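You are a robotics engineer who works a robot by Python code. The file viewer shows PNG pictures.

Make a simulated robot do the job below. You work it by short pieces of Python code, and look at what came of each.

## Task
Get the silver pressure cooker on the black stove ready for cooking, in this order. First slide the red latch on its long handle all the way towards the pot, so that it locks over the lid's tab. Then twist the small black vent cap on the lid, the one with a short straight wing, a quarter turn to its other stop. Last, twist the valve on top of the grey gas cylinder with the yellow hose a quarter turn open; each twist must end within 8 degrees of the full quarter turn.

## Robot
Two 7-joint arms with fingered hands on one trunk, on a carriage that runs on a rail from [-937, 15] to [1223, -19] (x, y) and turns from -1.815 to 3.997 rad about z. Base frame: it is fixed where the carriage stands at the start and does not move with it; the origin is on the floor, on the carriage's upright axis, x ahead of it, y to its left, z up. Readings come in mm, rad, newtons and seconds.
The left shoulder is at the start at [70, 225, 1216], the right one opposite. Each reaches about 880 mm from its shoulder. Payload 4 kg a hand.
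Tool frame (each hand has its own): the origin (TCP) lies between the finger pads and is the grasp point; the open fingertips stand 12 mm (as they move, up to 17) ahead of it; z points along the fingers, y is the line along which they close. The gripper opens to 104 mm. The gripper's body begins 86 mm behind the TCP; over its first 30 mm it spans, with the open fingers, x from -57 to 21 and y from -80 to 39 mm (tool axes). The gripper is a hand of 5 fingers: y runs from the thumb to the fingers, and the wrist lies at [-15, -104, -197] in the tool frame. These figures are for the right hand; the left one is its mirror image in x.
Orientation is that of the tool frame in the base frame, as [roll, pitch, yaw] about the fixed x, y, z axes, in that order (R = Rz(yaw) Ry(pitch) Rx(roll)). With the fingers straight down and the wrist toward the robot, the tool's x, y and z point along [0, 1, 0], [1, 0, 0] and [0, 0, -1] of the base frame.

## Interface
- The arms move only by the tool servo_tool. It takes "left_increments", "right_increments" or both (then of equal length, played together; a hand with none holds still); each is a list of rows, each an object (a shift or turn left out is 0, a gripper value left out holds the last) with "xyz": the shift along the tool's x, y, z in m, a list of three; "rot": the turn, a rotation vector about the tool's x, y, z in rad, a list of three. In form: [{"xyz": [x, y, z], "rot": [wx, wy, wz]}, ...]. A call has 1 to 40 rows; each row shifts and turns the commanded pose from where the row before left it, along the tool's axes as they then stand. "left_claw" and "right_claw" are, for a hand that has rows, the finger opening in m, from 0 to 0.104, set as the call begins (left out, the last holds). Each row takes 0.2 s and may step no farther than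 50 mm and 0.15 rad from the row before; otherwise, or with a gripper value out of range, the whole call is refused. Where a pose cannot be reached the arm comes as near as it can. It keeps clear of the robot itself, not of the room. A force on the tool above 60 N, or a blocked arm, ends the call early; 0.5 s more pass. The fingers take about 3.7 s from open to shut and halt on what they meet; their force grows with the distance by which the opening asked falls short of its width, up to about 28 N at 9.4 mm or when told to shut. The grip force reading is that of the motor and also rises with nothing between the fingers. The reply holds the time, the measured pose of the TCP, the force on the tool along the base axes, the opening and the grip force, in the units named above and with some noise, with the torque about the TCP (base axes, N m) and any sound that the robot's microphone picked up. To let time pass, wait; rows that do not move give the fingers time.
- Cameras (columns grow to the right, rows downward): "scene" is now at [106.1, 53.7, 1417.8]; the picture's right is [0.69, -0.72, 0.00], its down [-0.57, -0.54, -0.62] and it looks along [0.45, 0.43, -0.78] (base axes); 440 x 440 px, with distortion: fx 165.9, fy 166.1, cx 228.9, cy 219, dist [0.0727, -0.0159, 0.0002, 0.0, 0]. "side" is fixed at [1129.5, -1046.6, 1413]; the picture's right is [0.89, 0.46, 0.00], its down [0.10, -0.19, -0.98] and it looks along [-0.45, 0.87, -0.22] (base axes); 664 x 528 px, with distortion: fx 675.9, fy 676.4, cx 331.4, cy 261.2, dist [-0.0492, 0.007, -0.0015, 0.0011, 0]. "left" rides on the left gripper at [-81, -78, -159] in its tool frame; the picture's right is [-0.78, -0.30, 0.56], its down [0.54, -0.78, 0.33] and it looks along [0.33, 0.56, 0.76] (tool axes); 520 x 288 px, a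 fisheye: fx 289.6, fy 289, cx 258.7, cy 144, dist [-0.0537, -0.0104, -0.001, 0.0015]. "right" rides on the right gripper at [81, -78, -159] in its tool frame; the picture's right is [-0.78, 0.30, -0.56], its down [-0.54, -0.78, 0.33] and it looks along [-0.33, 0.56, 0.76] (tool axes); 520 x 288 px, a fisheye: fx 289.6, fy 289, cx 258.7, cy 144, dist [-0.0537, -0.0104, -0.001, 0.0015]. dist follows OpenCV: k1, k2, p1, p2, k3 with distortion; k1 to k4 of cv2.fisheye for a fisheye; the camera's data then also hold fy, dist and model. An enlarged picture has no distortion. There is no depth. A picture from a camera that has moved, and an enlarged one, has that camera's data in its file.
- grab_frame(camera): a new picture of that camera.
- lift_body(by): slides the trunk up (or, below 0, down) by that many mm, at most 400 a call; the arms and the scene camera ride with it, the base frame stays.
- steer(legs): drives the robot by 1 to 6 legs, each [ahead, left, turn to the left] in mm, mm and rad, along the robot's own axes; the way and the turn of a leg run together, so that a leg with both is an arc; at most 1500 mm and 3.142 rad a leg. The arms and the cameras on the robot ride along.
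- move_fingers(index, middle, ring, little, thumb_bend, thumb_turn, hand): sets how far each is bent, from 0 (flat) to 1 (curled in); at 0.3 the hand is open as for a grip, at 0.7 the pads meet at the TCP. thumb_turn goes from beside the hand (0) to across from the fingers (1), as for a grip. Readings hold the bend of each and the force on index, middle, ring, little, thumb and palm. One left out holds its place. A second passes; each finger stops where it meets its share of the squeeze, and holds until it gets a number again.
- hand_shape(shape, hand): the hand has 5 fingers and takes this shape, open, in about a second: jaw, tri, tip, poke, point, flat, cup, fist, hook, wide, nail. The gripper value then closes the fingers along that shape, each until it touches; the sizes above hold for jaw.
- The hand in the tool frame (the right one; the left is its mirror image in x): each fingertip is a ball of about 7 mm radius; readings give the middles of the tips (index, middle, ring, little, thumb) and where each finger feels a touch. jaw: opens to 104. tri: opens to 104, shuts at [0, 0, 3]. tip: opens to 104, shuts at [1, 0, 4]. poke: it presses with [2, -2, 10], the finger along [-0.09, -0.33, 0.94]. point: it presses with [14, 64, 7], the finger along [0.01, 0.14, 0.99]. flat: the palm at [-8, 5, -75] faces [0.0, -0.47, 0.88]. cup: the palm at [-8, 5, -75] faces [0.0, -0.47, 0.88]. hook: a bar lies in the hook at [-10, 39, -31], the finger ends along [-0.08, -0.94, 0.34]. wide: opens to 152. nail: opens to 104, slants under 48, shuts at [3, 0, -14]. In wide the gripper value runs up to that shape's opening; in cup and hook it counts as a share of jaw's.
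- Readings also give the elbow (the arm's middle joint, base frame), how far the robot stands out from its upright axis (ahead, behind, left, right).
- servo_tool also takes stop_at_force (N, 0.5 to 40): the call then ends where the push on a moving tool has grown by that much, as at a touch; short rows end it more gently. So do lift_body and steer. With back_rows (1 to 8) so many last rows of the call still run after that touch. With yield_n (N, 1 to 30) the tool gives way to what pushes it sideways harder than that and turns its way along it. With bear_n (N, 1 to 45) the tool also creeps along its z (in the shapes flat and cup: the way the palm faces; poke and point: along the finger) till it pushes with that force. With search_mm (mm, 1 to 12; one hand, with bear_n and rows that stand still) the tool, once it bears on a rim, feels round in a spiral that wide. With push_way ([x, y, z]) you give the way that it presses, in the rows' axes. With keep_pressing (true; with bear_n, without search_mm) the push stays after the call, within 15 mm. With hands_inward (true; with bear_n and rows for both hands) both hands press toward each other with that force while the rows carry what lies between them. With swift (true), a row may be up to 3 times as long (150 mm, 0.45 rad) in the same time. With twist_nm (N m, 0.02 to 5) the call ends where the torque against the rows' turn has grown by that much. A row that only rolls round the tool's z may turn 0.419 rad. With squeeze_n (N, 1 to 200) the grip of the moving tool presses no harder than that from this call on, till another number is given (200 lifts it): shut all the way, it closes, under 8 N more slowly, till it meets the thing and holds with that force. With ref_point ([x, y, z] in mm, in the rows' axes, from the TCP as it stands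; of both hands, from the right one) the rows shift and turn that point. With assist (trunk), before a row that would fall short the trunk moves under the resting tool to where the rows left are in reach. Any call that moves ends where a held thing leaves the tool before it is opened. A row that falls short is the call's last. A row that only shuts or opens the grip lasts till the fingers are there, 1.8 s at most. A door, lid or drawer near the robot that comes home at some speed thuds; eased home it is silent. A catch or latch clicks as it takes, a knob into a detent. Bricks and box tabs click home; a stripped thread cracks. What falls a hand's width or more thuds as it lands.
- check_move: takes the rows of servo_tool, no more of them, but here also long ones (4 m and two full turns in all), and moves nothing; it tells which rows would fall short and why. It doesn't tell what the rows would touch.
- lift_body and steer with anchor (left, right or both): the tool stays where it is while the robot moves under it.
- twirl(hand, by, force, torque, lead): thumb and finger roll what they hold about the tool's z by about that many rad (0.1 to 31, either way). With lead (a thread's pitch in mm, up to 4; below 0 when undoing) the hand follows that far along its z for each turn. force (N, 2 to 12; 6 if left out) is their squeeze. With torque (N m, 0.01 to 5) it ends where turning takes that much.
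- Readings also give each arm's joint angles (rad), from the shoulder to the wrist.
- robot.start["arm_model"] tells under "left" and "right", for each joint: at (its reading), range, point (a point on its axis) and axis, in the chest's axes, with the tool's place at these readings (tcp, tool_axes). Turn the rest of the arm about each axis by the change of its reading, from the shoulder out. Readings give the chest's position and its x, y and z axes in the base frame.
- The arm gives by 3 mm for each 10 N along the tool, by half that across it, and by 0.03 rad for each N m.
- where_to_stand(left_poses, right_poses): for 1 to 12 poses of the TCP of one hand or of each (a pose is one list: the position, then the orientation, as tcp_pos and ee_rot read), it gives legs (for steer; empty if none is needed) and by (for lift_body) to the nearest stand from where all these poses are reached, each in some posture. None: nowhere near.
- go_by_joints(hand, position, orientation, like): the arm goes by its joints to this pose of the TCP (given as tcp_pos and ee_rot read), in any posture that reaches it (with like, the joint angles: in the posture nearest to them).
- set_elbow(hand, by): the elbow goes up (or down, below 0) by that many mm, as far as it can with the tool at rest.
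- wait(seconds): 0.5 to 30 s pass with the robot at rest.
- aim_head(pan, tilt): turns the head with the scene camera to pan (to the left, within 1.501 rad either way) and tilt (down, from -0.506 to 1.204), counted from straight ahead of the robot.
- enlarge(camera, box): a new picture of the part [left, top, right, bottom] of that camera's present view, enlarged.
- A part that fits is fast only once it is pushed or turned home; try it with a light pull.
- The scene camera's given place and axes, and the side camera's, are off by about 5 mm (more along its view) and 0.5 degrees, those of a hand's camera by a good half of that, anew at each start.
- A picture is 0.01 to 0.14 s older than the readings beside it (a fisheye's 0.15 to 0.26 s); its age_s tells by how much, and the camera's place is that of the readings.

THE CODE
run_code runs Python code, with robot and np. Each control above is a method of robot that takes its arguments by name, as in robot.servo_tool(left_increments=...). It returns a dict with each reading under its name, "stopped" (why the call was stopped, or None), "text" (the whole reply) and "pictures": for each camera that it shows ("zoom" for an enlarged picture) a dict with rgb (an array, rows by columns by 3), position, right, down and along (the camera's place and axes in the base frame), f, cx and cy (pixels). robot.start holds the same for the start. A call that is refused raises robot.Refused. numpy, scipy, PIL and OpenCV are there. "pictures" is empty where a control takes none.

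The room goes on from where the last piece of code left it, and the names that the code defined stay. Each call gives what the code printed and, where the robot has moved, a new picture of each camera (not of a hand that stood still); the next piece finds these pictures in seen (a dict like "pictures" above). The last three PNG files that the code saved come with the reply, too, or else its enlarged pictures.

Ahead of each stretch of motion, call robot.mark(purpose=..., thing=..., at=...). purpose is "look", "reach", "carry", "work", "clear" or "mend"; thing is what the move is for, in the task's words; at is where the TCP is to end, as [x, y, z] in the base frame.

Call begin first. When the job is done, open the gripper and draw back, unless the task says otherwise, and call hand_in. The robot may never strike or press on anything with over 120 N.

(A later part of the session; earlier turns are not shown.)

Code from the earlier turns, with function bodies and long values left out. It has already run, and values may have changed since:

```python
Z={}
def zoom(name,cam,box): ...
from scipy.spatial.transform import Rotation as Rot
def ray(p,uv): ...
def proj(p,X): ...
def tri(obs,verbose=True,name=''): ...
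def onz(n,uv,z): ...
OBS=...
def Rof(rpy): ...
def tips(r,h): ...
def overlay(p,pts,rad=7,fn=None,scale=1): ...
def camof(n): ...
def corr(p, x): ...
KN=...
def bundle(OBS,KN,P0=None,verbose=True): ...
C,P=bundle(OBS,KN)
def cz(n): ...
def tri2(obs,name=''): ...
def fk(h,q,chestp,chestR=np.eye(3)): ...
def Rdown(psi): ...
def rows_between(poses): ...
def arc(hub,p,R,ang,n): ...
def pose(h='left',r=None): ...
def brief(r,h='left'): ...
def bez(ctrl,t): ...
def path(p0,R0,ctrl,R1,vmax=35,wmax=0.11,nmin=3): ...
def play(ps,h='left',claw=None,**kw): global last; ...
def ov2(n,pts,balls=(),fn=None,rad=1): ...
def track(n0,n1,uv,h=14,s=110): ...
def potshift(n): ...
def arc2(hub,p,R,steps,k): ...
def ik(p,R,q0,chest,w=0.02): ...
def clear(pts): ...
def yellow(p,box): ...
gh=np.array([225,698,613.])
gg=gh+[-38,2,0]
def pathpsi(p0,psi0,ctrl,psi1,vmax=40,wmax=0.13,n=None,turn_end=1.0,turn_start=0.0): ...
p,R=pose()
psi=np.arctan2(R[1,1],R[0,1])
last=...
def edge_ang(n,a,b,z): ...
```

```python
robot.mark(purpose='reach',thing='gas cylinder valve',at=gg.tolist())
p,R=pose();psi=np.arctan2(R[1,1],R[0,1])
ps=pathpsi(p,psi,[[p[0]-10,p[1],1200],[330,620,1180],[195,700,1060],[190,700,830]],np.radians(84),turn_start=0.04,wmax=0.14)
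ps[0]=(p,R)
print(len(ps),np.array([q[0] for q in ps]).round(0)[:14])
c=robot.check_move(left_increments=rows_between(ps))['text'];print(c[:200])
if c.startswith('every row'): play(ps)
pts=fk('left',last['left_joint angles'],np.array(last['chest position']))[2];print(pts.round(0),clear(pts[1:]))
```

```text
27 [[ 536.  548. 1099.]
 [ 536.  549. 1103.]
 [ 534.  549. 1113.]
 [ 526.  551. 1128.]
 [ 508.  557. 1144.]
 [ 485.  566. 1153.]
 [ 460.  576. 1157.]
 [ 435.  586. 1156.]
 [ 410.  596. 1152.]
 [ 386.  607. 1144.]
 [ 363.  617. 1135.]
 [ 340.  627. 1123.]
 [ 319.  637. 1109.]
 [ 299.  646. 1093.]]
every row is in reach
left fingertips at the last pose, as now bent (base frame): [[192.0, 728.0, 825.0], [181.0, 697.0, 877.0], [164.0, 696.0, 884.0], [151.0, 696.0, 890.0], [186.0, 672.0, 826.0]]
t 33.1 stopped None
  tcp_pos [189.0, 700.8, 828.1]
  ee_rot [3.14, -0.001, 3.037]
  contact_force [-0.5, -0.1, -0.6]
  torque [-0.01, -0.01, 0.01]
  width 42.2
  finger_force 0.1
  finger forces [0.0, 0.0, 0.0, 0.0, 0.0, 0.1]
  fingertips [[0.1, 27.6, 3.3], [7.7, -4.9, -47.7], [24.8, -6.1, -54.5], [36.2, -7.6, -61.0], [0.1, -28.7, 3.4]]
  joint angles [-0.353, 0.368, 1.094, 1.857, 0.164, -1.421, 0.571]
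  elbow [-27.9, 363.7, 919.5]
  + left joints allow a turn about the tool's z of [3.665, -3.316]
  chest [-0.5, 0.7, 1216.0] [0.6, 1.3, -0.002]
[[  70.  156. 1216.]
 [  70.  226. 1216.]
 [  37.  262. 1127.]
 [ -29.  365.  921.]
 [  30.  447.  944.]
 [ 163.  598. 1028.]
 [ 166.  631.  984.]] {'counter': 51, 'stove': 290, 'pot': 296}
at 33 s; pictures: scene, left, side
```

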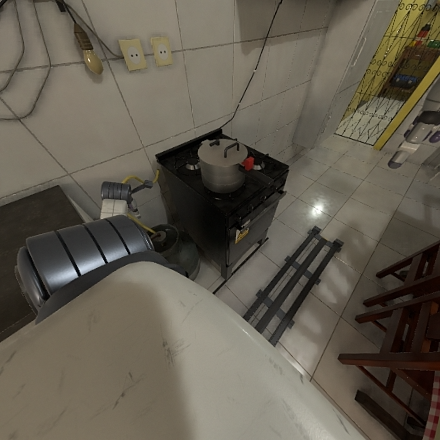

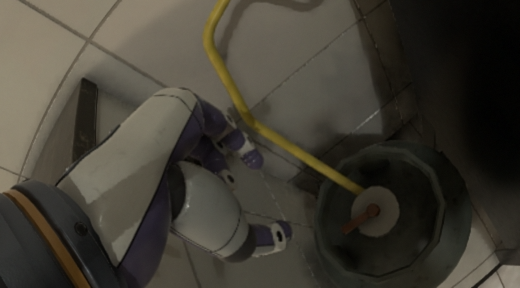

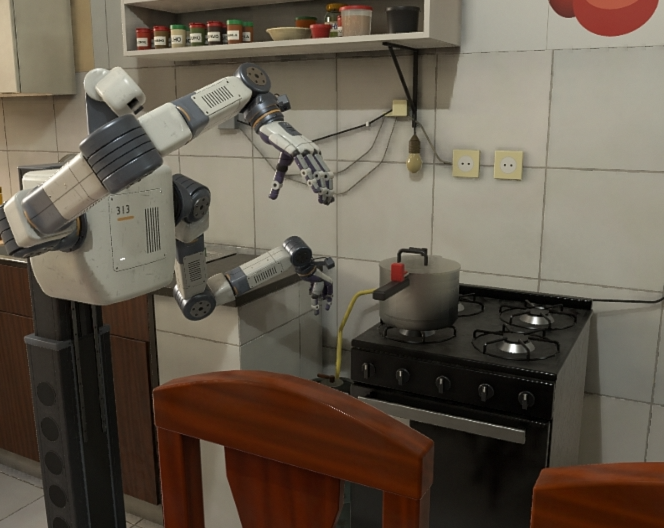

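```python
zoom('l_g1','left',[335,175,415,250]);zoom('s_c','scene',[0,150,110,260]);zoom('d_c','side',[170,230,340,340])
Z['lG']=seen['left'];Z['sG']=seen['scene']
tri2([('lG',(83,79)),('dF',(322.5,262.5))],'counter back corner')
q0=np.array(last['left_joint angles']);p,R=pose()
for bx in (100,150,200):
    q=q0.copy();print(bx)
    for f in (0.25,0.5,0.75,1):
        ch=np.array([bx*f,0,1216.])
        for _ in range(2): q,e=ik(p,R,q,ch)
        pts=fk('left',q,ch)[2];print('  drive',pts[3].round(0),clear(pts[1:]))
    seq=[(p+(gg-p)*f,R) for f in (.33,.66,1)]+arc(gh,gg,R,np.pi/2,3)
    for p_,R_ in seq:
        for _ in range(2): q,e=ik(p_,R_,q,ch)
        pts=fk('left',q,ch)[2];print('  ',round(e,3),q.round(2),pts[3].round(0),clear(pts[1:]))
```

```text
counter back corner [ 91.3 885.3 921.4] [0.1, 7.0]
100
  drive [-19. 355. 923.] {'counter': 55, 'stove': 289, 'pot': 295}
  drive [-10. 347. 926.] {'counter': 60, 'stove': 289, 'pot': 295}
  drive [  1. 339. 929.] {'counter': 67, 'stove': 289, 'pot': 295}
  drive [ 12. 331. 933.] {'counter': 75, 'stove': 289, 'pot': 295}
   0.0 [-0.48  0.2   1.23  1.74  0.27 -1.13  0.41] [ 24. 311. 921.] {'counter': 63, 'stove': 278, 'pot': 296}
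   0.0 [-0.43  0.18  1.18  1.55  0.22 -0.93  0.4 ] [ 40. 303. 911.] {'counter': 67, 'stove': 279, 'pot': 300}
   0.0 [-0.36  0.19  1.14  1.29  0.18 -0.71  0.38] [ 61. 308. 904.] {'counter': 77, 'stove': 279, 'pot': 314}
   0.0 [-0.12  0.1   1.27  1.35 -0.36 -0.95  0.9 ] [137. 278. 881.] {'counter': 150, 'stove': 224, 'pot': 258}
   0.0 [ 0.07  0.14  1.32  1.25 -0.68 -1.22  1.37] [200. 291. 883.] {'counter': 208, 'stove': 164, 'pot': 203}
   0.0 [ 0.24  0.28  1.38  1.01 -0.83 -1.46  1.82] [250. 337. 905.] {'counter': 246, 'stove': 118, 'pot': 163}
150
  drive [-15. 351. 924.] {'counter': 57, 'stove': 289, 'pot': 295}
  drive [  1. 339. 929.] {'counter': 67, 'stove': 289, 'pot': 295}
  drive [ 19. 327. 935.] {'counter': 79, 'stove': 289, 'pot': 295}
  drive [ 38. 315. 943.] {'counter': 92, 'stove': 289, 'pot': 295}
   0.0 [-0.54  0.16  1.31  1.73  0.38 -1.08  0.32] [ 52. 298. 929.] {'counter': 81, 'stove': 278, 'pot': 296}
   0.0 [-0.48  0.14  1.26  1.53  0.33 -0.89  0.28] [ 70. 292. 918.] {'counter': 83, 'stove': 279, 'pot': 300}
   0.0 [-0.42  0.17  1.22  1.28  0.31 -0.67  0.24] [ 92. 301. 910.] {'counter': 92, 'stove': 279, 'pot': 314}
   0.0 [-0.15  0.07  1.39  1.36 -0.28 -0.89  0.76] [174. 270. 881.] {'counter': 169, 'stove': 224, 'pot': 258}
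   0.0 [ 0.05  0.11  1.44  1.29 -0.66 -1.15  1.26] [239. 283. 881.] {'counter': 221, 'stove': 164, 'pot': 203}
   0.0 [ 0.2   0.25  1.5   1.08 -0.85 -1.4   1.71] [287. 329. 898.] {'counter': 260, 'stove': 118, 'pot': 162}
200
  drive [ -9. 347. 926.] {'counter': 60, 'stove': 289, 'pot': 295}
  drive [ 13. 331. 933.] {'counter': 75, 'stove': 289, 'pot': 295}
  drive [ 38. 315. 943.] {'counter': 92, 'stove': 289, 'pot': 295}
  drive [ 66. 301. 954.] {'counter': 109, 'stove': 289, 'pot': 295}
   0.0 [-0.6   0.13  1.39  1.69  0.49 -1.04  0.21] [ 83. 288. 938.] {'counter': 97, 'stove': 278, 'pot': 296}
   0.0 [-0.54  0.12  1.34  1.5   0.46 -0.85  0.15] [103. 285. 926.] {'counter': 98, 'stove': 279, 'pot': 300}
   0.0 [-0.47  0.16  1.29  1.23  0.46 -0.64  0.08] [124. 297. 917.] {'counter': 107, 'stove': 279, 'pot': 301}
   0.0 [-0.17  0.06  1.51  1.35 -0.18 -0.84  0.62] [213. 267. 883.] {'counter': 174, 'stove': 224, 'pot': 255}
   0.0 [ 0.03  0.1   1.57  1.31 -0.62 -1.08  1.14] [279. 280. 880.] {'counter': 221, 'stove': 164, 'pot': 192}
   0.0 [ 0.17  0.24  1.62  1.13 -0.85 -1.34  1.61] [324. 325. 895.] {'counter': 260, 'stove': 117, 'pot': 141}
at 33 s; pictures: 091_zoom.png, 092_zoom.png, 093_zoom.png
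```

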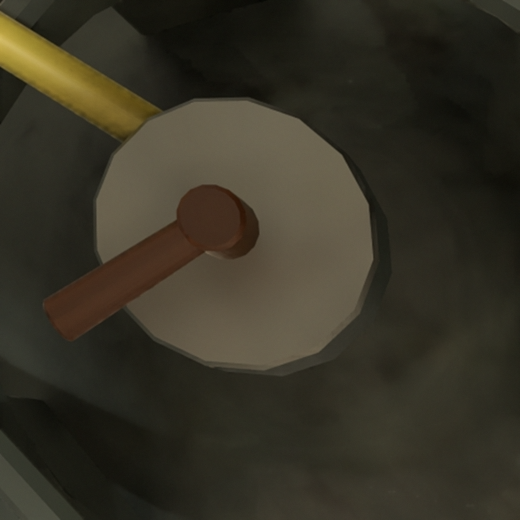

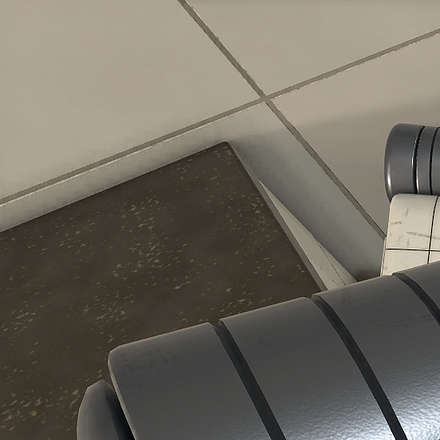

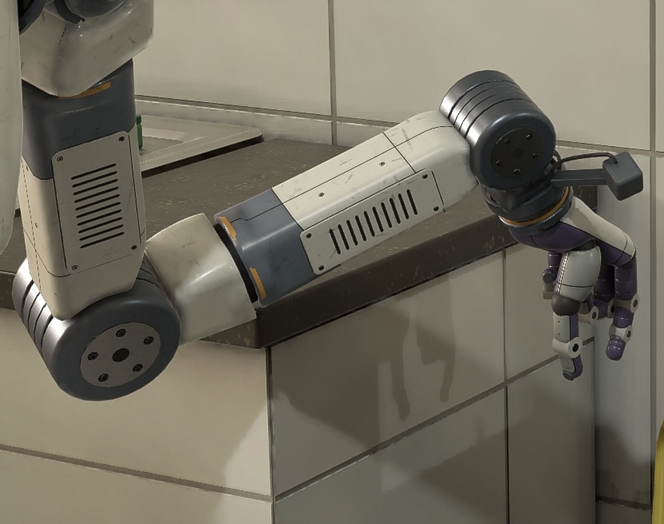

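```python
cb=tri2([('lG',(82,79)),('dF',(322.5,262.5)),('s_c',(229,141))],'counter back corner')
tri2([('dF',(322.5,262.5)),('s_c',(229,141))],'counter back corner')
print(onz(cz('dF'),(236,298.5),cb[2]))
OBS['gastop']=[('s_gas6',(204,194)),('d_gas6',(352,220)),('l_g1',(209,217)),('l_gas7',(461,273))]
OBS['gaswing']=[('s_gas',(166,245)),('d_gas6',(206,210)),('l_g1',(57,321))]
OBS['disc']=[('s_gas6',(213,212)),('d_gas6',(353,285)),('l_g1',(235,233))]
for k in('gastop','gaswing','disc'): tri2(OBS[k],k)
C2,P2=bundle(OBS,KN)
print('wing dir',edge_ang('l_g1',(176,221),(44,299),610),edge_ang('l_g1',(203,252),(72,341),610))
```

```text
counter back corner [ 31.9 982.3 899.9] [1.5, 8.4, 7.4]
counter back corner [ 34.2 994.1 901.1] [0.1, 0.0]
[ 33.516 473.055 899.856]
gastop [221.8 699.6 612.2] [2.0, 4.8, 1.4, 4.0]
gaswing [173.2 697.6 615.2] [1.6, 2.9, 0.3]
disc [222.  696.5 597.8] [0.1, 2.2, 0.1]
s [ 2.06  -0.855  8.847] [ 0.205  0.528 -0.263]
d [ 1.02  -4.603 -2.999] [ 0.133 -0.096  0.235]
l [-1.911  1.02  -0.49 ] [-0.165  0.251 -0.288]
r [-0.109 -0.839 -0.686] [ 0.007  0.001 -0.056]
captop [ 565.9  540.3 1079.1] [1.1 1.3 1.3] [0.6, 0.3, 0.2]
wingend [ 565.8  501.1 1073. ] [1.1 1.1 1.3] [0.5, 0.6, 0.3]
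hbaseL [ 530.3  461.1 1055.4] [1.  1.1 1.3] [0.7, 0.1, 0.8]
hbaseR [ 600.7  459.9 1055.5] [1.2 1.2 1.3] [0.4, 0.6, 1.0]
latchtop [ 563.1  342.  1072.5] [1.  0.9 1.2] [0.2, 0.5, 0.7, 0.2]
tabL [ 552.7  384.3 1043.7] [1.3 1.1 1.7] [0.7, 0.3, 0.4]
tabR [ 575.1  384.  1043.1] [1.  1.  1.2] [0.3, 0.7, 0.3, 0.0]
hend [ 561.6  265.2 1031.6] [1.  0.9 1.2] [0.4, 0.5, 0.4, 0.2]
gastop [222.9 697.7 616.6] [1.  1.1 3.1] [0.8, 0.7, 0.8, 0.4]
gaswing [173.9 697.5 612.2] [1.2 1.4 3.3] [1.6, 0.7, 0.4]
disc [223.  696.2 597. ] [1.  1.3 3.1] [1.0, 0.7, 0.5]
wing dir 178.1 -178.1
at 33 s; pictures: none, as the robot has not moved
```

```python
C=C2
gh=np.array([223,697.5,611.5]);gg=np.array([185,698.5,615.])
robot.mark(purpose='reach',thing='gas cylinder valve',at=gg.tolist())
last=robot.steer(legs=[[200,0,0]],anchor='left');brief(last)
def armclear():
    pts=fk('left',last['left_joint angles'],np.array(last['chest position']),np.array(last['chest axes']).T)[2];print(pts[[3,5]].round(0),clear(pts[1:]))
armclear()
p,R=pose()
ps=[(p,R),(gg,Rdown(np.radians(88)))];ps+=arc2(gh,*ps[-1],[0.165]*10,1)[1:]
print(robot.check_move(left_increments=rows_between(ps))['text'])
q=np.array(last['left_joint angles']);ch=np.array(last['chest position'])
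for p_,R_ in [(p+(gg-p)*f,Rdown(np.radians(84+6*f))) for f in (.33,.66,1)]+arc(gh,gg,Rdown(np.pi/2),np.pi/2,3):
    for _ in range(2): q,e=ik(p_,R_,q,ch)
    pts=fk('left',q,ch)[2];print('  ',round(e,3),q.round(2),pts[3].round(0),clear(pts[1:]))
```

```text
t 38.0 stopped None
  tcp_pos [193.9, 700.0, 827.9]
  ee_rot [-3.141, 0.001, 3.037]
  contact_force [0.4, 0.6, -0.5]
  torque [0.04, 0.0, 0.01]
  width 42.2
  finger_force 0.0
  finger forces [0.0, 0.1, 0.0, 0.0, 0.1, 0.1]
  fingertips [[0.1, 27.6, 3.3], [7.7, -4.9, -47.7], [24.8, -6.1, -54.5], [36.2, -7.6, -61.0], [0.1, -28.7, 3.4]]
  joint angles [-0.66, 0.175, 1.478, 1.831, 0.552, -1.223, 0.25]
  elbow [73.8, 301.3, 953.8]
  chest [205.4, -2.4, 1215.9] [204.9, -4.2, -0.002]
[[  74.  301.  953.]
 [ 168.  598. 1027.]] {'counter': 113, 'stove': 285, 'pot': 291}
every row is in reach
left fingertips at the last pose, as now bent (base frame): [[197.0, 659.0, 612.0], [229.0, 652.0, 664.0], [233.0, 635.0, 671.0], [235.0, 623.0, 677.0], [254.0, 661.0, 613.0]]
   0.0 [-0.58  0.13  1.41  1.69  0.46 -1.05  0.23] [ 94. 285. 935.] {'counter': 104, 'stove': 273, 'pot': 291}
   0.0 [-0.51  0.12  1.37  1.5   0.39 -0.88  0.21] [116. 281. 921.] {'counter': 109, 'stove': 273, 'pot': 293}
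   0.0 [-0.43  0.14  1.34  1.25  0.35 -0.68  0.2 ] [140. 290. 911.] {'counter': 121, 'stove': 274, 'pot': 297}
   0.0 [-0.16  0.08  1.52  1.34 -0.26 -0.89  0.73] [224. 269. 882.] {'counter': 179, 'stove': 215, 'pot': 245}
   0.0 [ 0.03  0.13  1.57  1.28 -0.64 -1.14  1.23] [285. 287. 882.] {'counter': 224, 'stove': 158, 'pot': 186}
   0.0 [ 0.16  0.28  1.62  1.08 -0.84 -1.39  1.69] [327. 336. 899.] {'counter': 260, 'stove': 115, 'pot': 137}
at 38 s; pictures: scene, right, left, side
```

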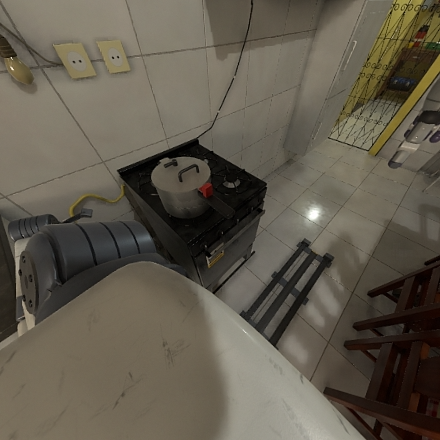

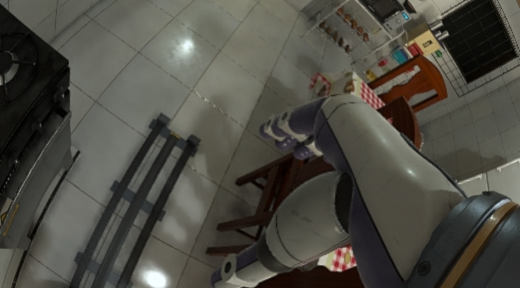

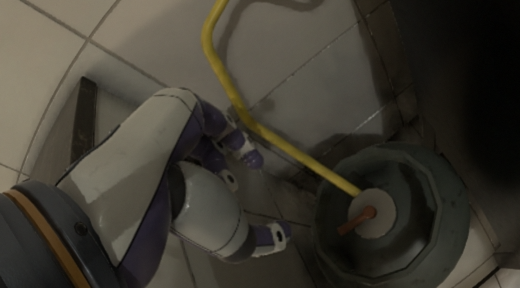

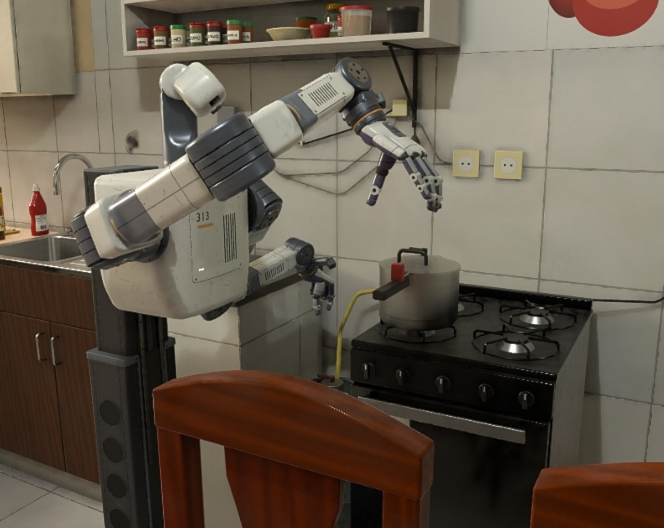

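```python
p,R=pose()
ps=path(p,R,[[186,698.5,740],[185,698.5,652]],Rdown(np.radians(88)),vmax=35);play(ps,claw=36);armclear()
zoom('l_g2','left',[225,130,365,270]);zoom('d_g2','side',[300,340,360,400])
for n in('l_g2','d_g2'): ov2(n,[P2['gastop'],P2['gaswing'],P2['disc']],tips(last,'left')[[0,4]])
```

```text
t 40.0 stopped None
  tcp_pos [184.8, 698.7, 652.9]
  ee_rot [-3.139, -0.002, 3.102]
  contact_force [0.5, 0.3, -0.7]
  torque [0.02, 0.02, 0.0]
  width 33.6
  finger_force 0.1
  finger forces [0.1, 0.0, 0.1, 0.0, 0.0, 0.0]
  fingertips [[0.3, 25.1, 4.8], [7.7, -4.9, -47.7], [24.8, -6.1, -54.5], [36.3, -7.1, -60.8], [-0.1, -26.4, 3.1]]
  joint angles [-0.487, 0.129, 1.346, 1.388, 0.394, -0.78, 0.185]
  elbow [122.1, 282.4, 916.0]
  + left joints allow a turn about the tool's z of [1.745, -2.443]
  chest [204.7, -3.4, 1214.4] [205.0, -4.2, -0.002]
[[122. 285. 917.]
 [165. 595. 850.]] {'counter': 110, 'stove': 278, 'pot': 301}
at 40 s; pictures: scene, left, side, l_g2.png, d_g2.png
```

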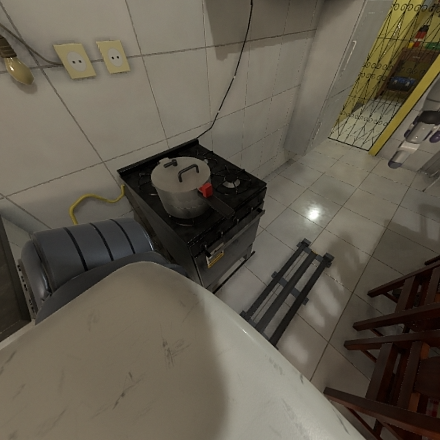

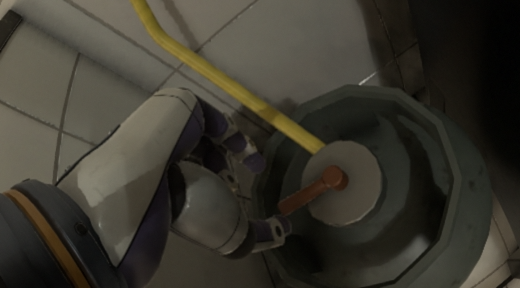

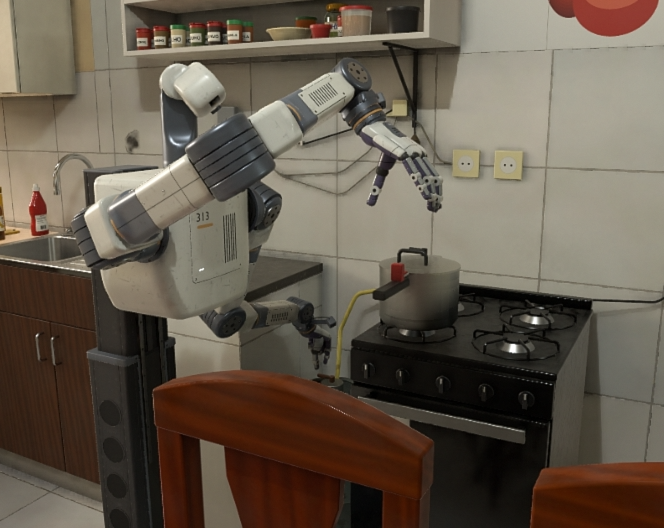

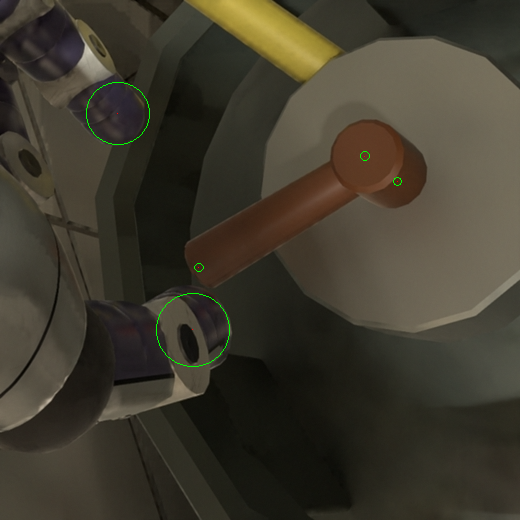

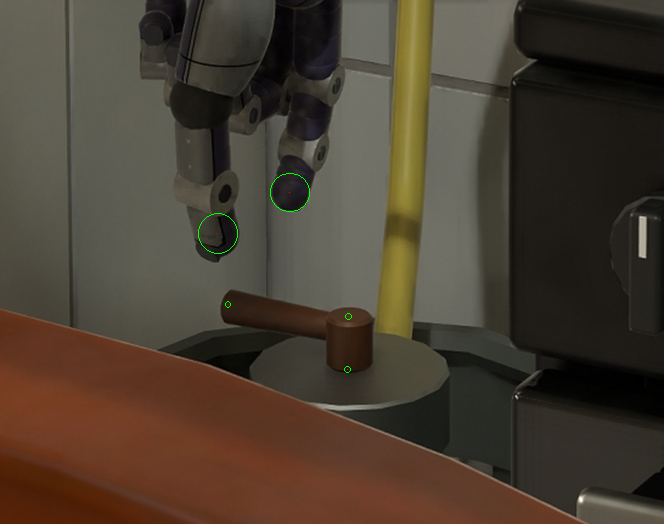

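```python
gt=tri2([('l_g2',(367,156)),('d_g2',(350,315))],'hub top');gw=tri2([('l_g2',(196,267)),('d_g2',(226,306))],'wing end')
print('dir',edge_ang('l_g2',(332,161),(188,242),611),edge_ang('l_g2',(358,196),(213,287),611))
gh=np.array([gt[0],gt[1],gw[2]]);u=(gw-gh)/np.linalg.norm(gw-gh)
gg=gh+37*u+[0,1.0,2.5];print(gg)
p,R=pose()
play(path(p,R,[gg],Rdown(np.radians(88.5)),vmax=16))
last=robot.servo_tool(left_increments=[{'xyz':[0,0,0]}]*2,left_claw=0,squeeze_n=18);brief(last)
zoom('l_g3','left',[215,100,365,250]);zoom('d_g3','side',[300,340,360,400])
```

```text
hub top [223.5 697.1 617.4] [0.0, 0.1]
wing end [172.8 698.6 610.9] [0.0, 0.3]
dir 177.3 -179.0
[186.565 699.165 613.427]
t 41.3 stopped None
  tcp_pos [187.2, 698.1, 614.9]
  ee_rot [3.138, 0.003, 3.116]
  contact_force [-1.6, 0.0, -0.4]
  torque [-0.01, -0.02, 0.03]
  width 33.6
  finger_force 0.1
  finger forces [0.2, 0.1, 0.0, 0.0, 0.1, 0.0]
  fingertips [[0.3, 25.1, 4.8], [7.7, -4.9, -47.7], [24.8, -6.1, -54.5], [36.3, -7.1, -60.8], [-0.1, -26.4, 3.1]]
  joint angles [-0.443, 0.152, 1.325, 1.241, 0.38, -0.661, 0.171]
  elbow [136.0, 292.8, 912.6]
  + left joints allow a turn about the tool's z of [1.396, -2.094]
  chest [204.7, -3.4, 1214.3] [205.0, -4.2, -0.002]
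t 43.5 stopped None
  tcp_pos [187.3, 698.6, 613.5]
  ee_rot [3.138, 0.003, 3.118]
  contact_force [-0.3, -1.3, -0.5]
  torque [0.0, -0.03, 0.04]
  width 3.6
  finger_force 17.7
  finger forces [16.3, 0.0, 0.0, 0.0, 17.5, 0.0]
  fingertips [[-2.3, 8.0, 4.2], [8.6, -4.9, -55.4], [25.2, -8.2, -62.3], [36.3, -7.5, -68.2], [-0.2, -10.9, 3.4]]
  joint angles [-0.44, 0.148, 1.325, 1.241, 0.377, -0.66, 0.173]
  elbow [138.5, 293.1, 912.4]
  + left_mean force [-0.05, -0.64, -0.06]
  + left_touch [[-1.6, 3.7, 3.5], None, None, None, [0.8, -6.3, 2.1]]
  + right_mean force [-0.01, 0.06, 0.12]
  + left joints allow a turn about the tool's z of [1.396, -2.094]
  chest [204.7, -3.2, 1214.3] [205.0, -4.2, -0.002]
at 43 s; pictures: scene, left, side, 103_zoom.png, 104_zoom.png
```

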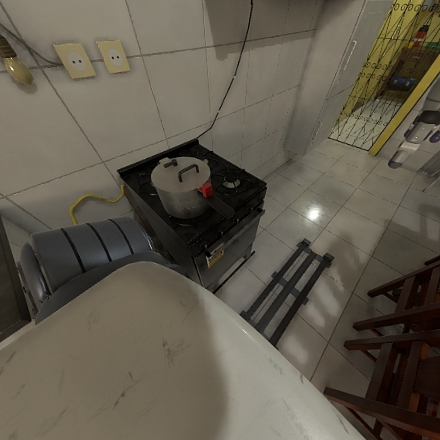

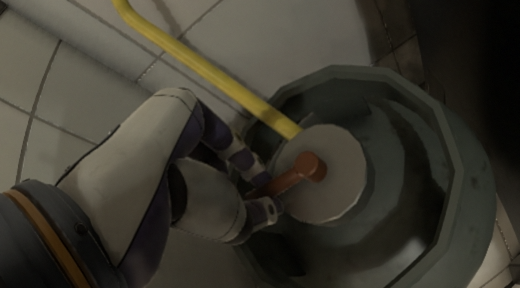

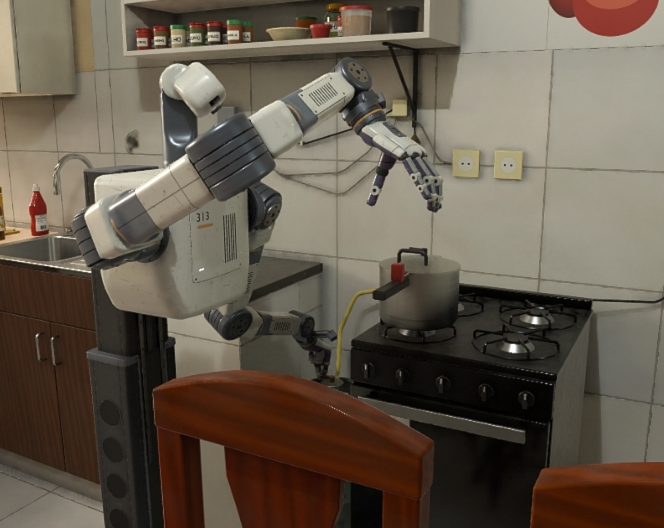

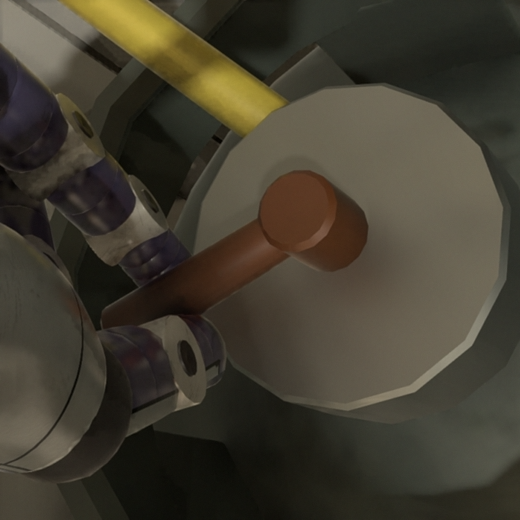

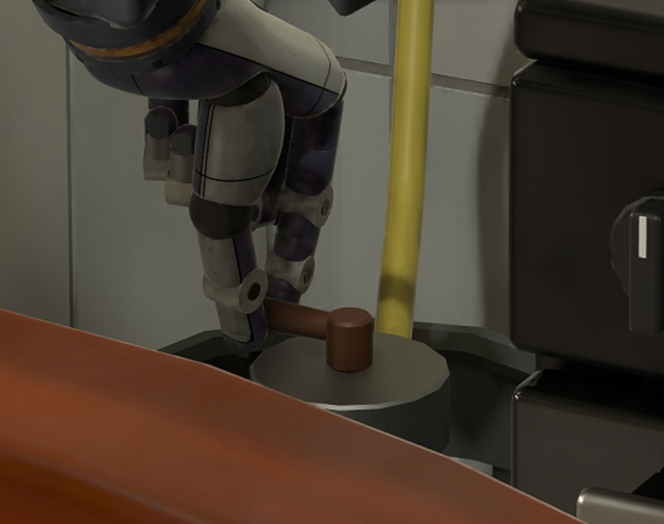

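```python
p,R=pose();pg0=p.copy()
robot.mark(purpose='work',thing='gas cylinder valve',at=(gh+Rot.from_rotvec([0,0,np.pi/2]).apply(p-gh)).tolist())
ps=arc2(gh,p,R,[0.05,0.08]+[0.11]*9,0.92)
play(ps,stop_at_force=8);armclear()
zoom('l_g4','left',[215,100,365,250]);zoom('d_g4','side',[300,340,360,400])
```

```text
t 46.1 stopped None
  tcp_pos [204.9, 665.7, 611.6]
  ee_rot [3.132, 0.007, -2.132]
  contact_force [-3.9, -0.3, -0.3]
  torque [-0.01, 0.05, 0.02]
  width 2.5
  finger_force 18.1
  finger forces [19.0, 0.0, 0.0, 0.0, 16.2, 0.0]
  fingertips [[-1.5, 8.3, 4.4], [7.7, -2.0, -57.6], [25.2, -3.7, -65.7], [37.1, -4.4, -70.9], [-0.1, -10.5, 3.3]]
  joint angles [0.096, 0.124, 1.662, 1.288, -0.702, -1.056, 1.145]
  elbow [308.9, 283.6, 881.0]
  + left_touch [[-1.3, 4.9, 2.9], None, None, None, [-0.4, -4.9, 2.1]]
  + left joints allow a turn about the tool's z of [2.967, -1.571]
  chest [204.7, -2.9, 1214.3] [205.0, -4.2, -0.002]
[[305. 284. 881.]
 [284. 595. 808.]] {'counter': 223, 'stove': 142, 'pot': 175}
at 46 s; pictures: scene, left, side, 107_zoom.png, 108_zoom.png
```

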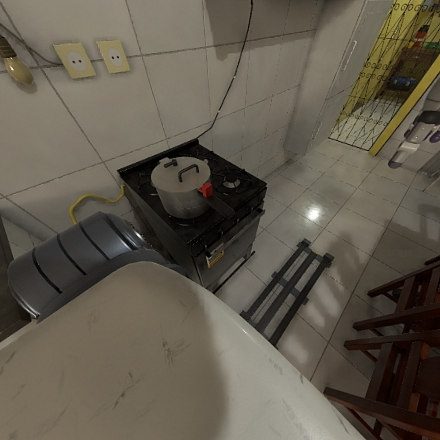

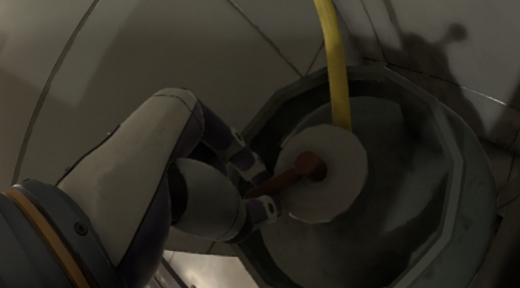

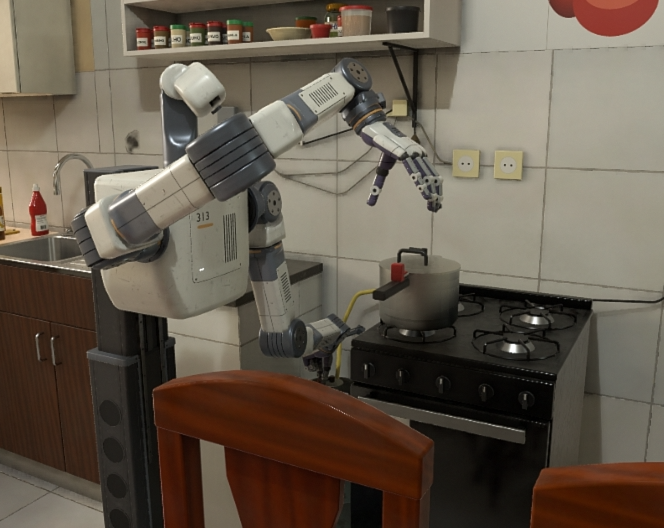

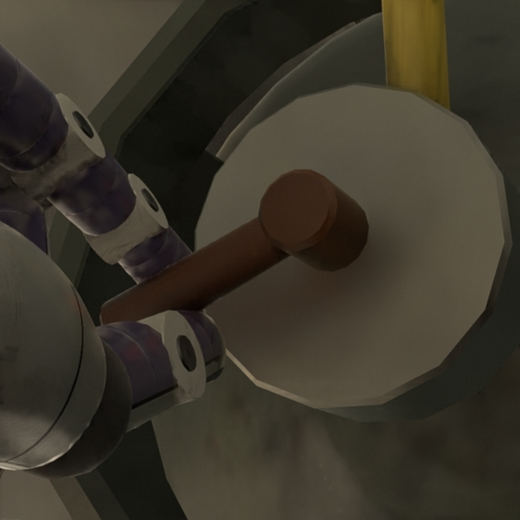

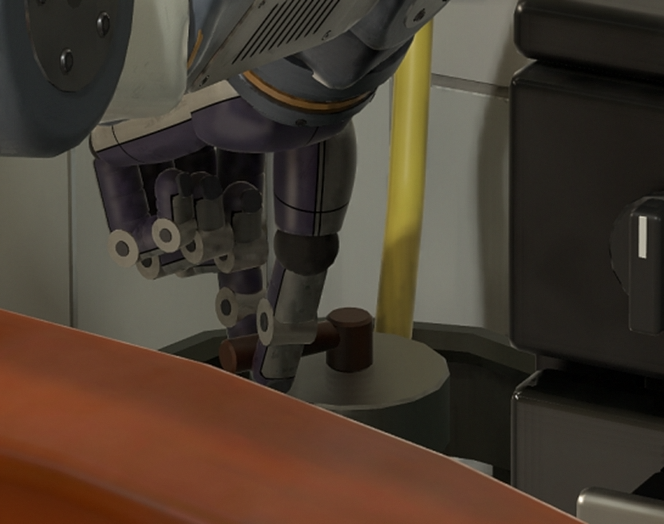

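```python
p,R=pose()
ps=arc2(gh,p,R,[0.08,0.11,0.11,0.09,0.06,0.04,0.04,0.03,0.03],0.7)
ps=[(a+[0,0,min(i,3)*0.4],b) for i,(a,b) in enumerate(ps)]
play(ps,stop_at_force=5);armclear()
zoom('l_g5','left',[215,100,365,250]);zoom('d_g5','side',[300,340,360,400])
print([l for l in last['text'].split('\n') if not l.startswith(('left','right'))])
```

```text
t 48.2 stopped None
  tcp_pos [223.9, 659.6, 612.4]
  ee_rot [3.131, -0.002, -1.716]
  contact_force [-4.3, 0.2, 0.3]
  torque [0.0, 0.06, 0.06]
  width 2.6
  finger_force 17.3
  finger forces [19.3, 0.0, 0.0, 0.0, 14.6, 0.1]
  fingertips [[-1.3, 9.8, 3.7], [7.7, -2.0, -57.6], [25.2, -3.7, -65.7], [37.1, -4.4, -70.9], [-0.8, -10.3, 2.9]]
  joint angles [0.229, 0.239, 1.703, 1.14, -0.939, -1.264, 1.531]
  elbow [349.3, 320.0, 897.5]
  + left_touch [[-1.2, 6.1, 3.2], None, None, None, [-0.7, -5.7, 2.4]]
  + left joints allow a turn about the tool's z of [3.491, -1.222]
  chest [205.5, -3.0, 1214.8] [205.0, -4.2, -0.002]
[[347. 322. 897.]
 [329. 629. 809.]] {'counter': 263, 'stove': 98, 'pot': 124}
['time_s: 48.2', 'trunk travel left (down, up): [-710.0, 230.0]', 'robot x, y, heading: [205.0, -4.2, -0.002]', 'stands out: [1239.0, 1364.0, 693.0, 347.0]', 'chest position: [205.5, -3.0, 1214.8]', 'chest axes: [[1.0, 0.0008, 0.0005], [-0.0008, 1.0, -0.0006], [-0.0005, 0.0006, 1.0]]', 'head pan, tilt: [0.763, 0.901]']
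at 48 s; pictures: scene, left, side, 111_zoom.png, 112_zoom.png
```

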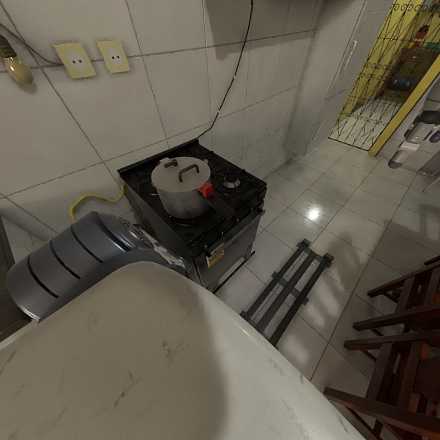

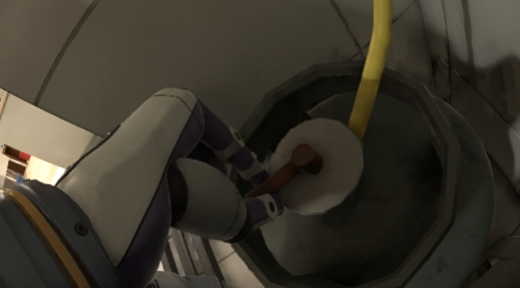

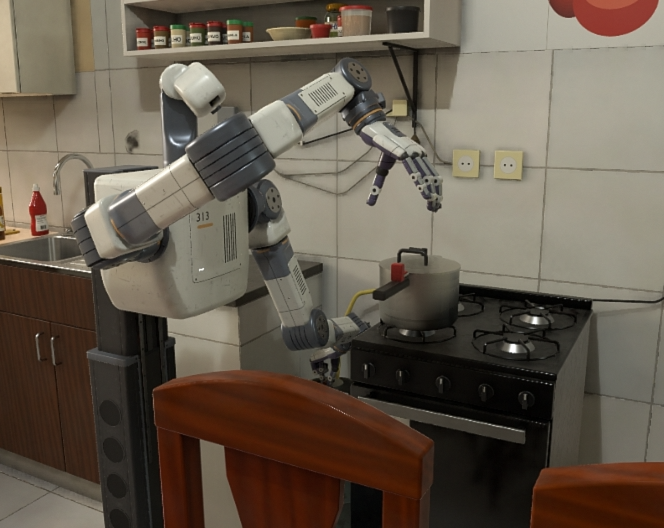

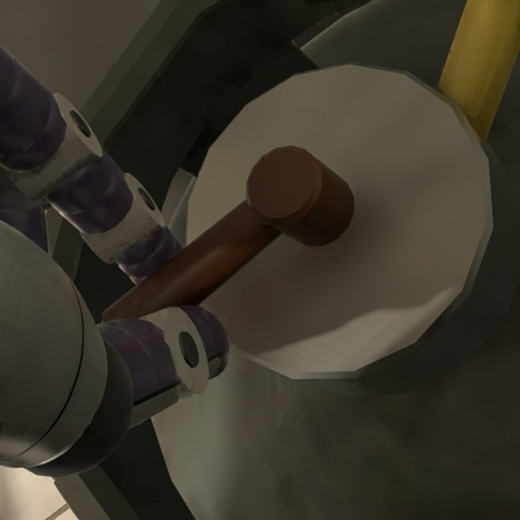

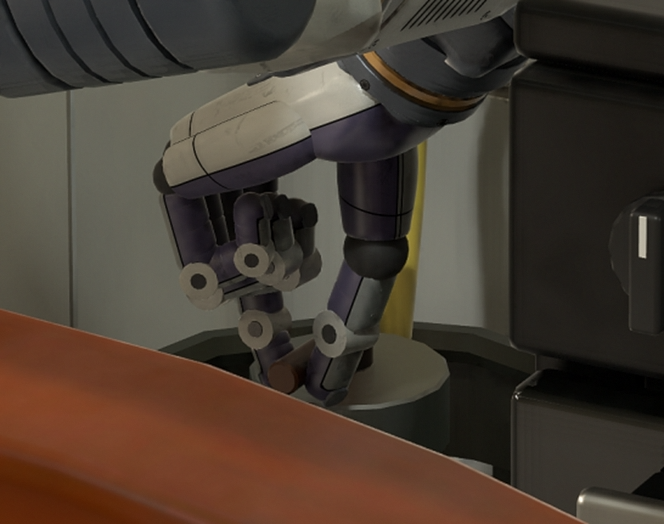

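```python
print('before',edge_ang('l_g3',(259,218),(104,307),611),edge_ang('l_g3',(288,257),(204,312),611))
print('now',edge_ang('l_g5',(247,200),(104,311),611),edge_ang('l_g5',(280,234),(199,304),611))
we=onz(cz('d_g5'),(283,377),610.9);print(we,np.linalg.norm(we-gh),np.degrees(np.arctan2(*(we-gh)[1::-1])),np.degrees(np.arctan2(*(gw-gh)[1::-1])))
```

```text
before 176.8 -178.5
now -92.0 -87.7
[221.484 650.299 610.9  ] 46.8538761557051 -92.52768000283454 178.36180861927616
at 48 s; pictures: none, as the robot has not moved
```

```python
end=np.array([230,660,820.])
robot.mark(purpose='clear',thing='gas cylinder valve',at=end.tolist())
last=robot.servo_tool(left_increments=[{'xyz':[0,0,0]}],left_claw=0.045);brief(last)
if last['left_width']>25:
    p,R=pose()
    ps=path(p,R,[[p[0],p[1],720],end],Rdown(np.radians(130)),vmax=38)
    c=robot.check_move(left_increments=rows_between(ps))['text'];print(c[:100])
    if c.startswith('every row'): play(ps,claw=80);armclear()
zoom('l_g6','left',[300,120,440,260]);zoom('d_g6','side',[300,340,360,400]);zoom('s_end','scene',[145,140,240,235])
```

```text
t 50.5 stopped None
  tcp_pos [223.4, 659.4, 611.9]
  ee_rot [3.131, -0.002, -1.716]
  contact_force [-0.6, -0.4, 0.4]
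  torque [-0.01, 0.0, 0.04]
  width 45.1
  finger_force 0.1
  finger forces [0.1, 0.0, 0.1, 0.1, 0.0, 0.1]
  fingertips [[-0.7, 29.9, 3.6], [8.8, -4.4, -47.5], [25.2, -6.5, -55.6], [36.0, -9.5, -62.7], [-0.4, -30.8, 4.1]]
  joint angles [0.225, 0.241, 1.703, 1.134, -0.937, -1.264, 1.532]
  elbow [346.4, 323.9, 896.0]
  + left_mean force [-0.19, -0.09, 0.03]
  + right_mean force [-0.33, -0.11, 0.02]
  + left joints allow a turn about the tool's z of [3.491, -1.222]
  chest [205.8, -2.9, 1215.0] [205.0, -4.2, -0.002]
every row is in reach
left fingertips at the last pose, as now bent (base frame): [[213.0, 683.0, 81
t 52.9 stopped None
  tcp_pos [233.8, 661.9, 822.1]
  ee_rot [3.138, 0.005, -2.45]
  contact_force [1.2, -0.1, 0.7]
  torque [0.01, -0.02, -0.02]
  width 82.0
  finger_force 0.1
  finger forces [0.1, 0.1, 0.0, 0.0, 0.0, 0.0]
  fingertips [[-0.8, 46.9, 3.8], [8.8, -4.4, -47.5], [25.2, -6.5, -55.6], [36.4, -9.1, -61.8], [-0.6, -48.7, 4.0]]
  joint angles [0.117, 0.122, 1.602, 1.962, -0.48, -1.517, 0.513]
  elbow [313.1, 284.7, 881.2]
  + left joints allow a turn about the tool's z of [4.363, -3.142]
  chest [205.8, -2.9, 1215.0] [205.0, -4.2, -0.002]
[[ 314.  283.  882.]
 [ 288.  572. 1020.]] {'counter': 246, 'stove': 133, 'pot': 158}
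at 53 s; pictures: scene, left, side, 117_zoom.png, 118_zoom.png, 119_zoom.png
```

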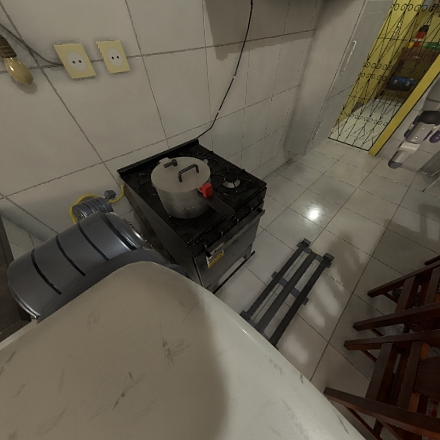

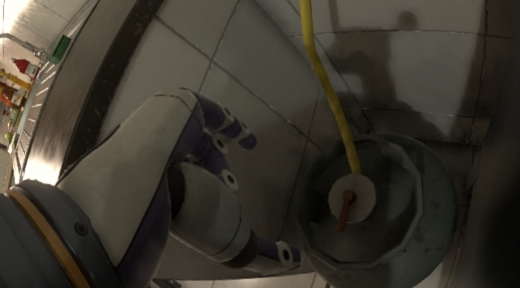

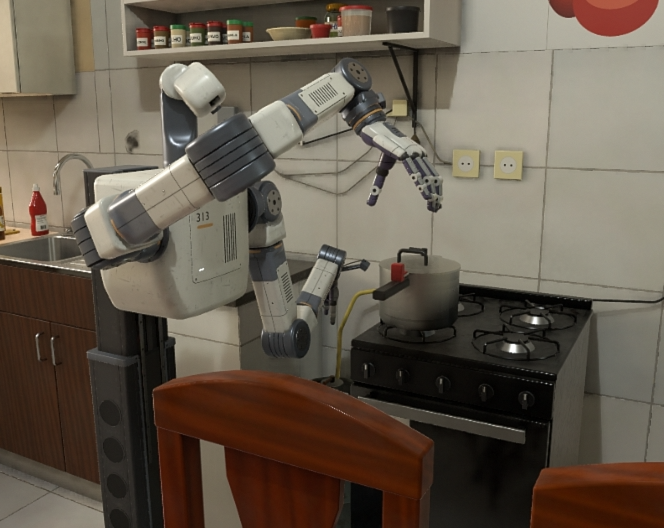

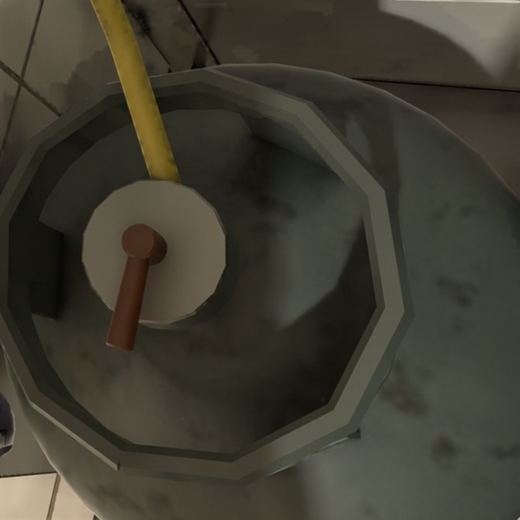

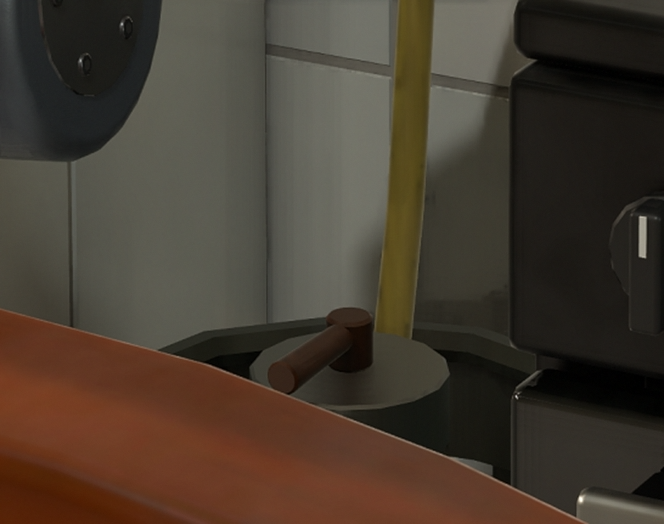

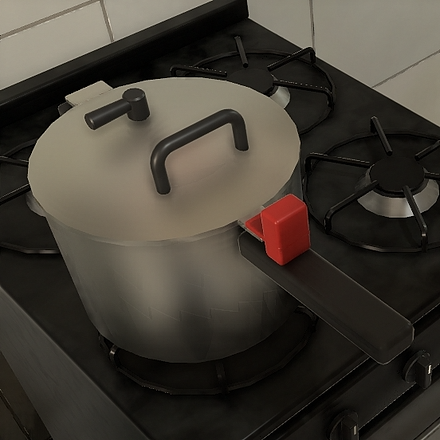

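```python
a=tri2([('l_g6',(139,241)),('d_g6',(350,315))],'hub');b=tri2([('l_g6',(120,348)),('d_g6',(281,377))],'wing')
print('valve turned',(np.degrees(np.arctan2(*(b-a)[1::-1]))-np.degrees(np.arctan2(*(gw-gh)[1::-1])))%360)
a=onz(cz('s_end'),(134,95),1079.3);b=onz(cz('s_end'),(90,122),1074)
print('cap wing',np.degrees(np.arctan2(*(b-a)[1::-1])),'lid handle',edge_ang('s_end',(242,147),(164,189),1055.6))
zoom('d_end','side',[372,250,422,300])
print('latch',track('d6','d_end',(280,310),h=20,s=50),'handle',track('d6','d_end',(90,435),h=20,s=50))
```

```text
hub [223.4 697.6 617.2] [0.0, 0.1]
wing [223.  647.8 611.8] [0.0, 0.9]
valve turned 91.1926288416795
cap wing 177.6005602709332 lid handle 178.8
latch (array([281.376, 309.88 ]), 0.9770980477333069) handle (array([ 85.812, 435.902]), 0.8450073003768921)
at 53 s; pictures: 121_zoom.png
```

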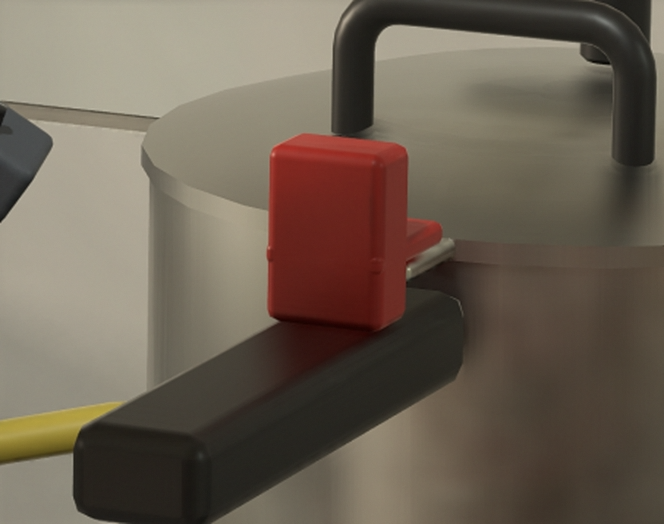

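Request:
hand_in()

```text
Handed in.
```

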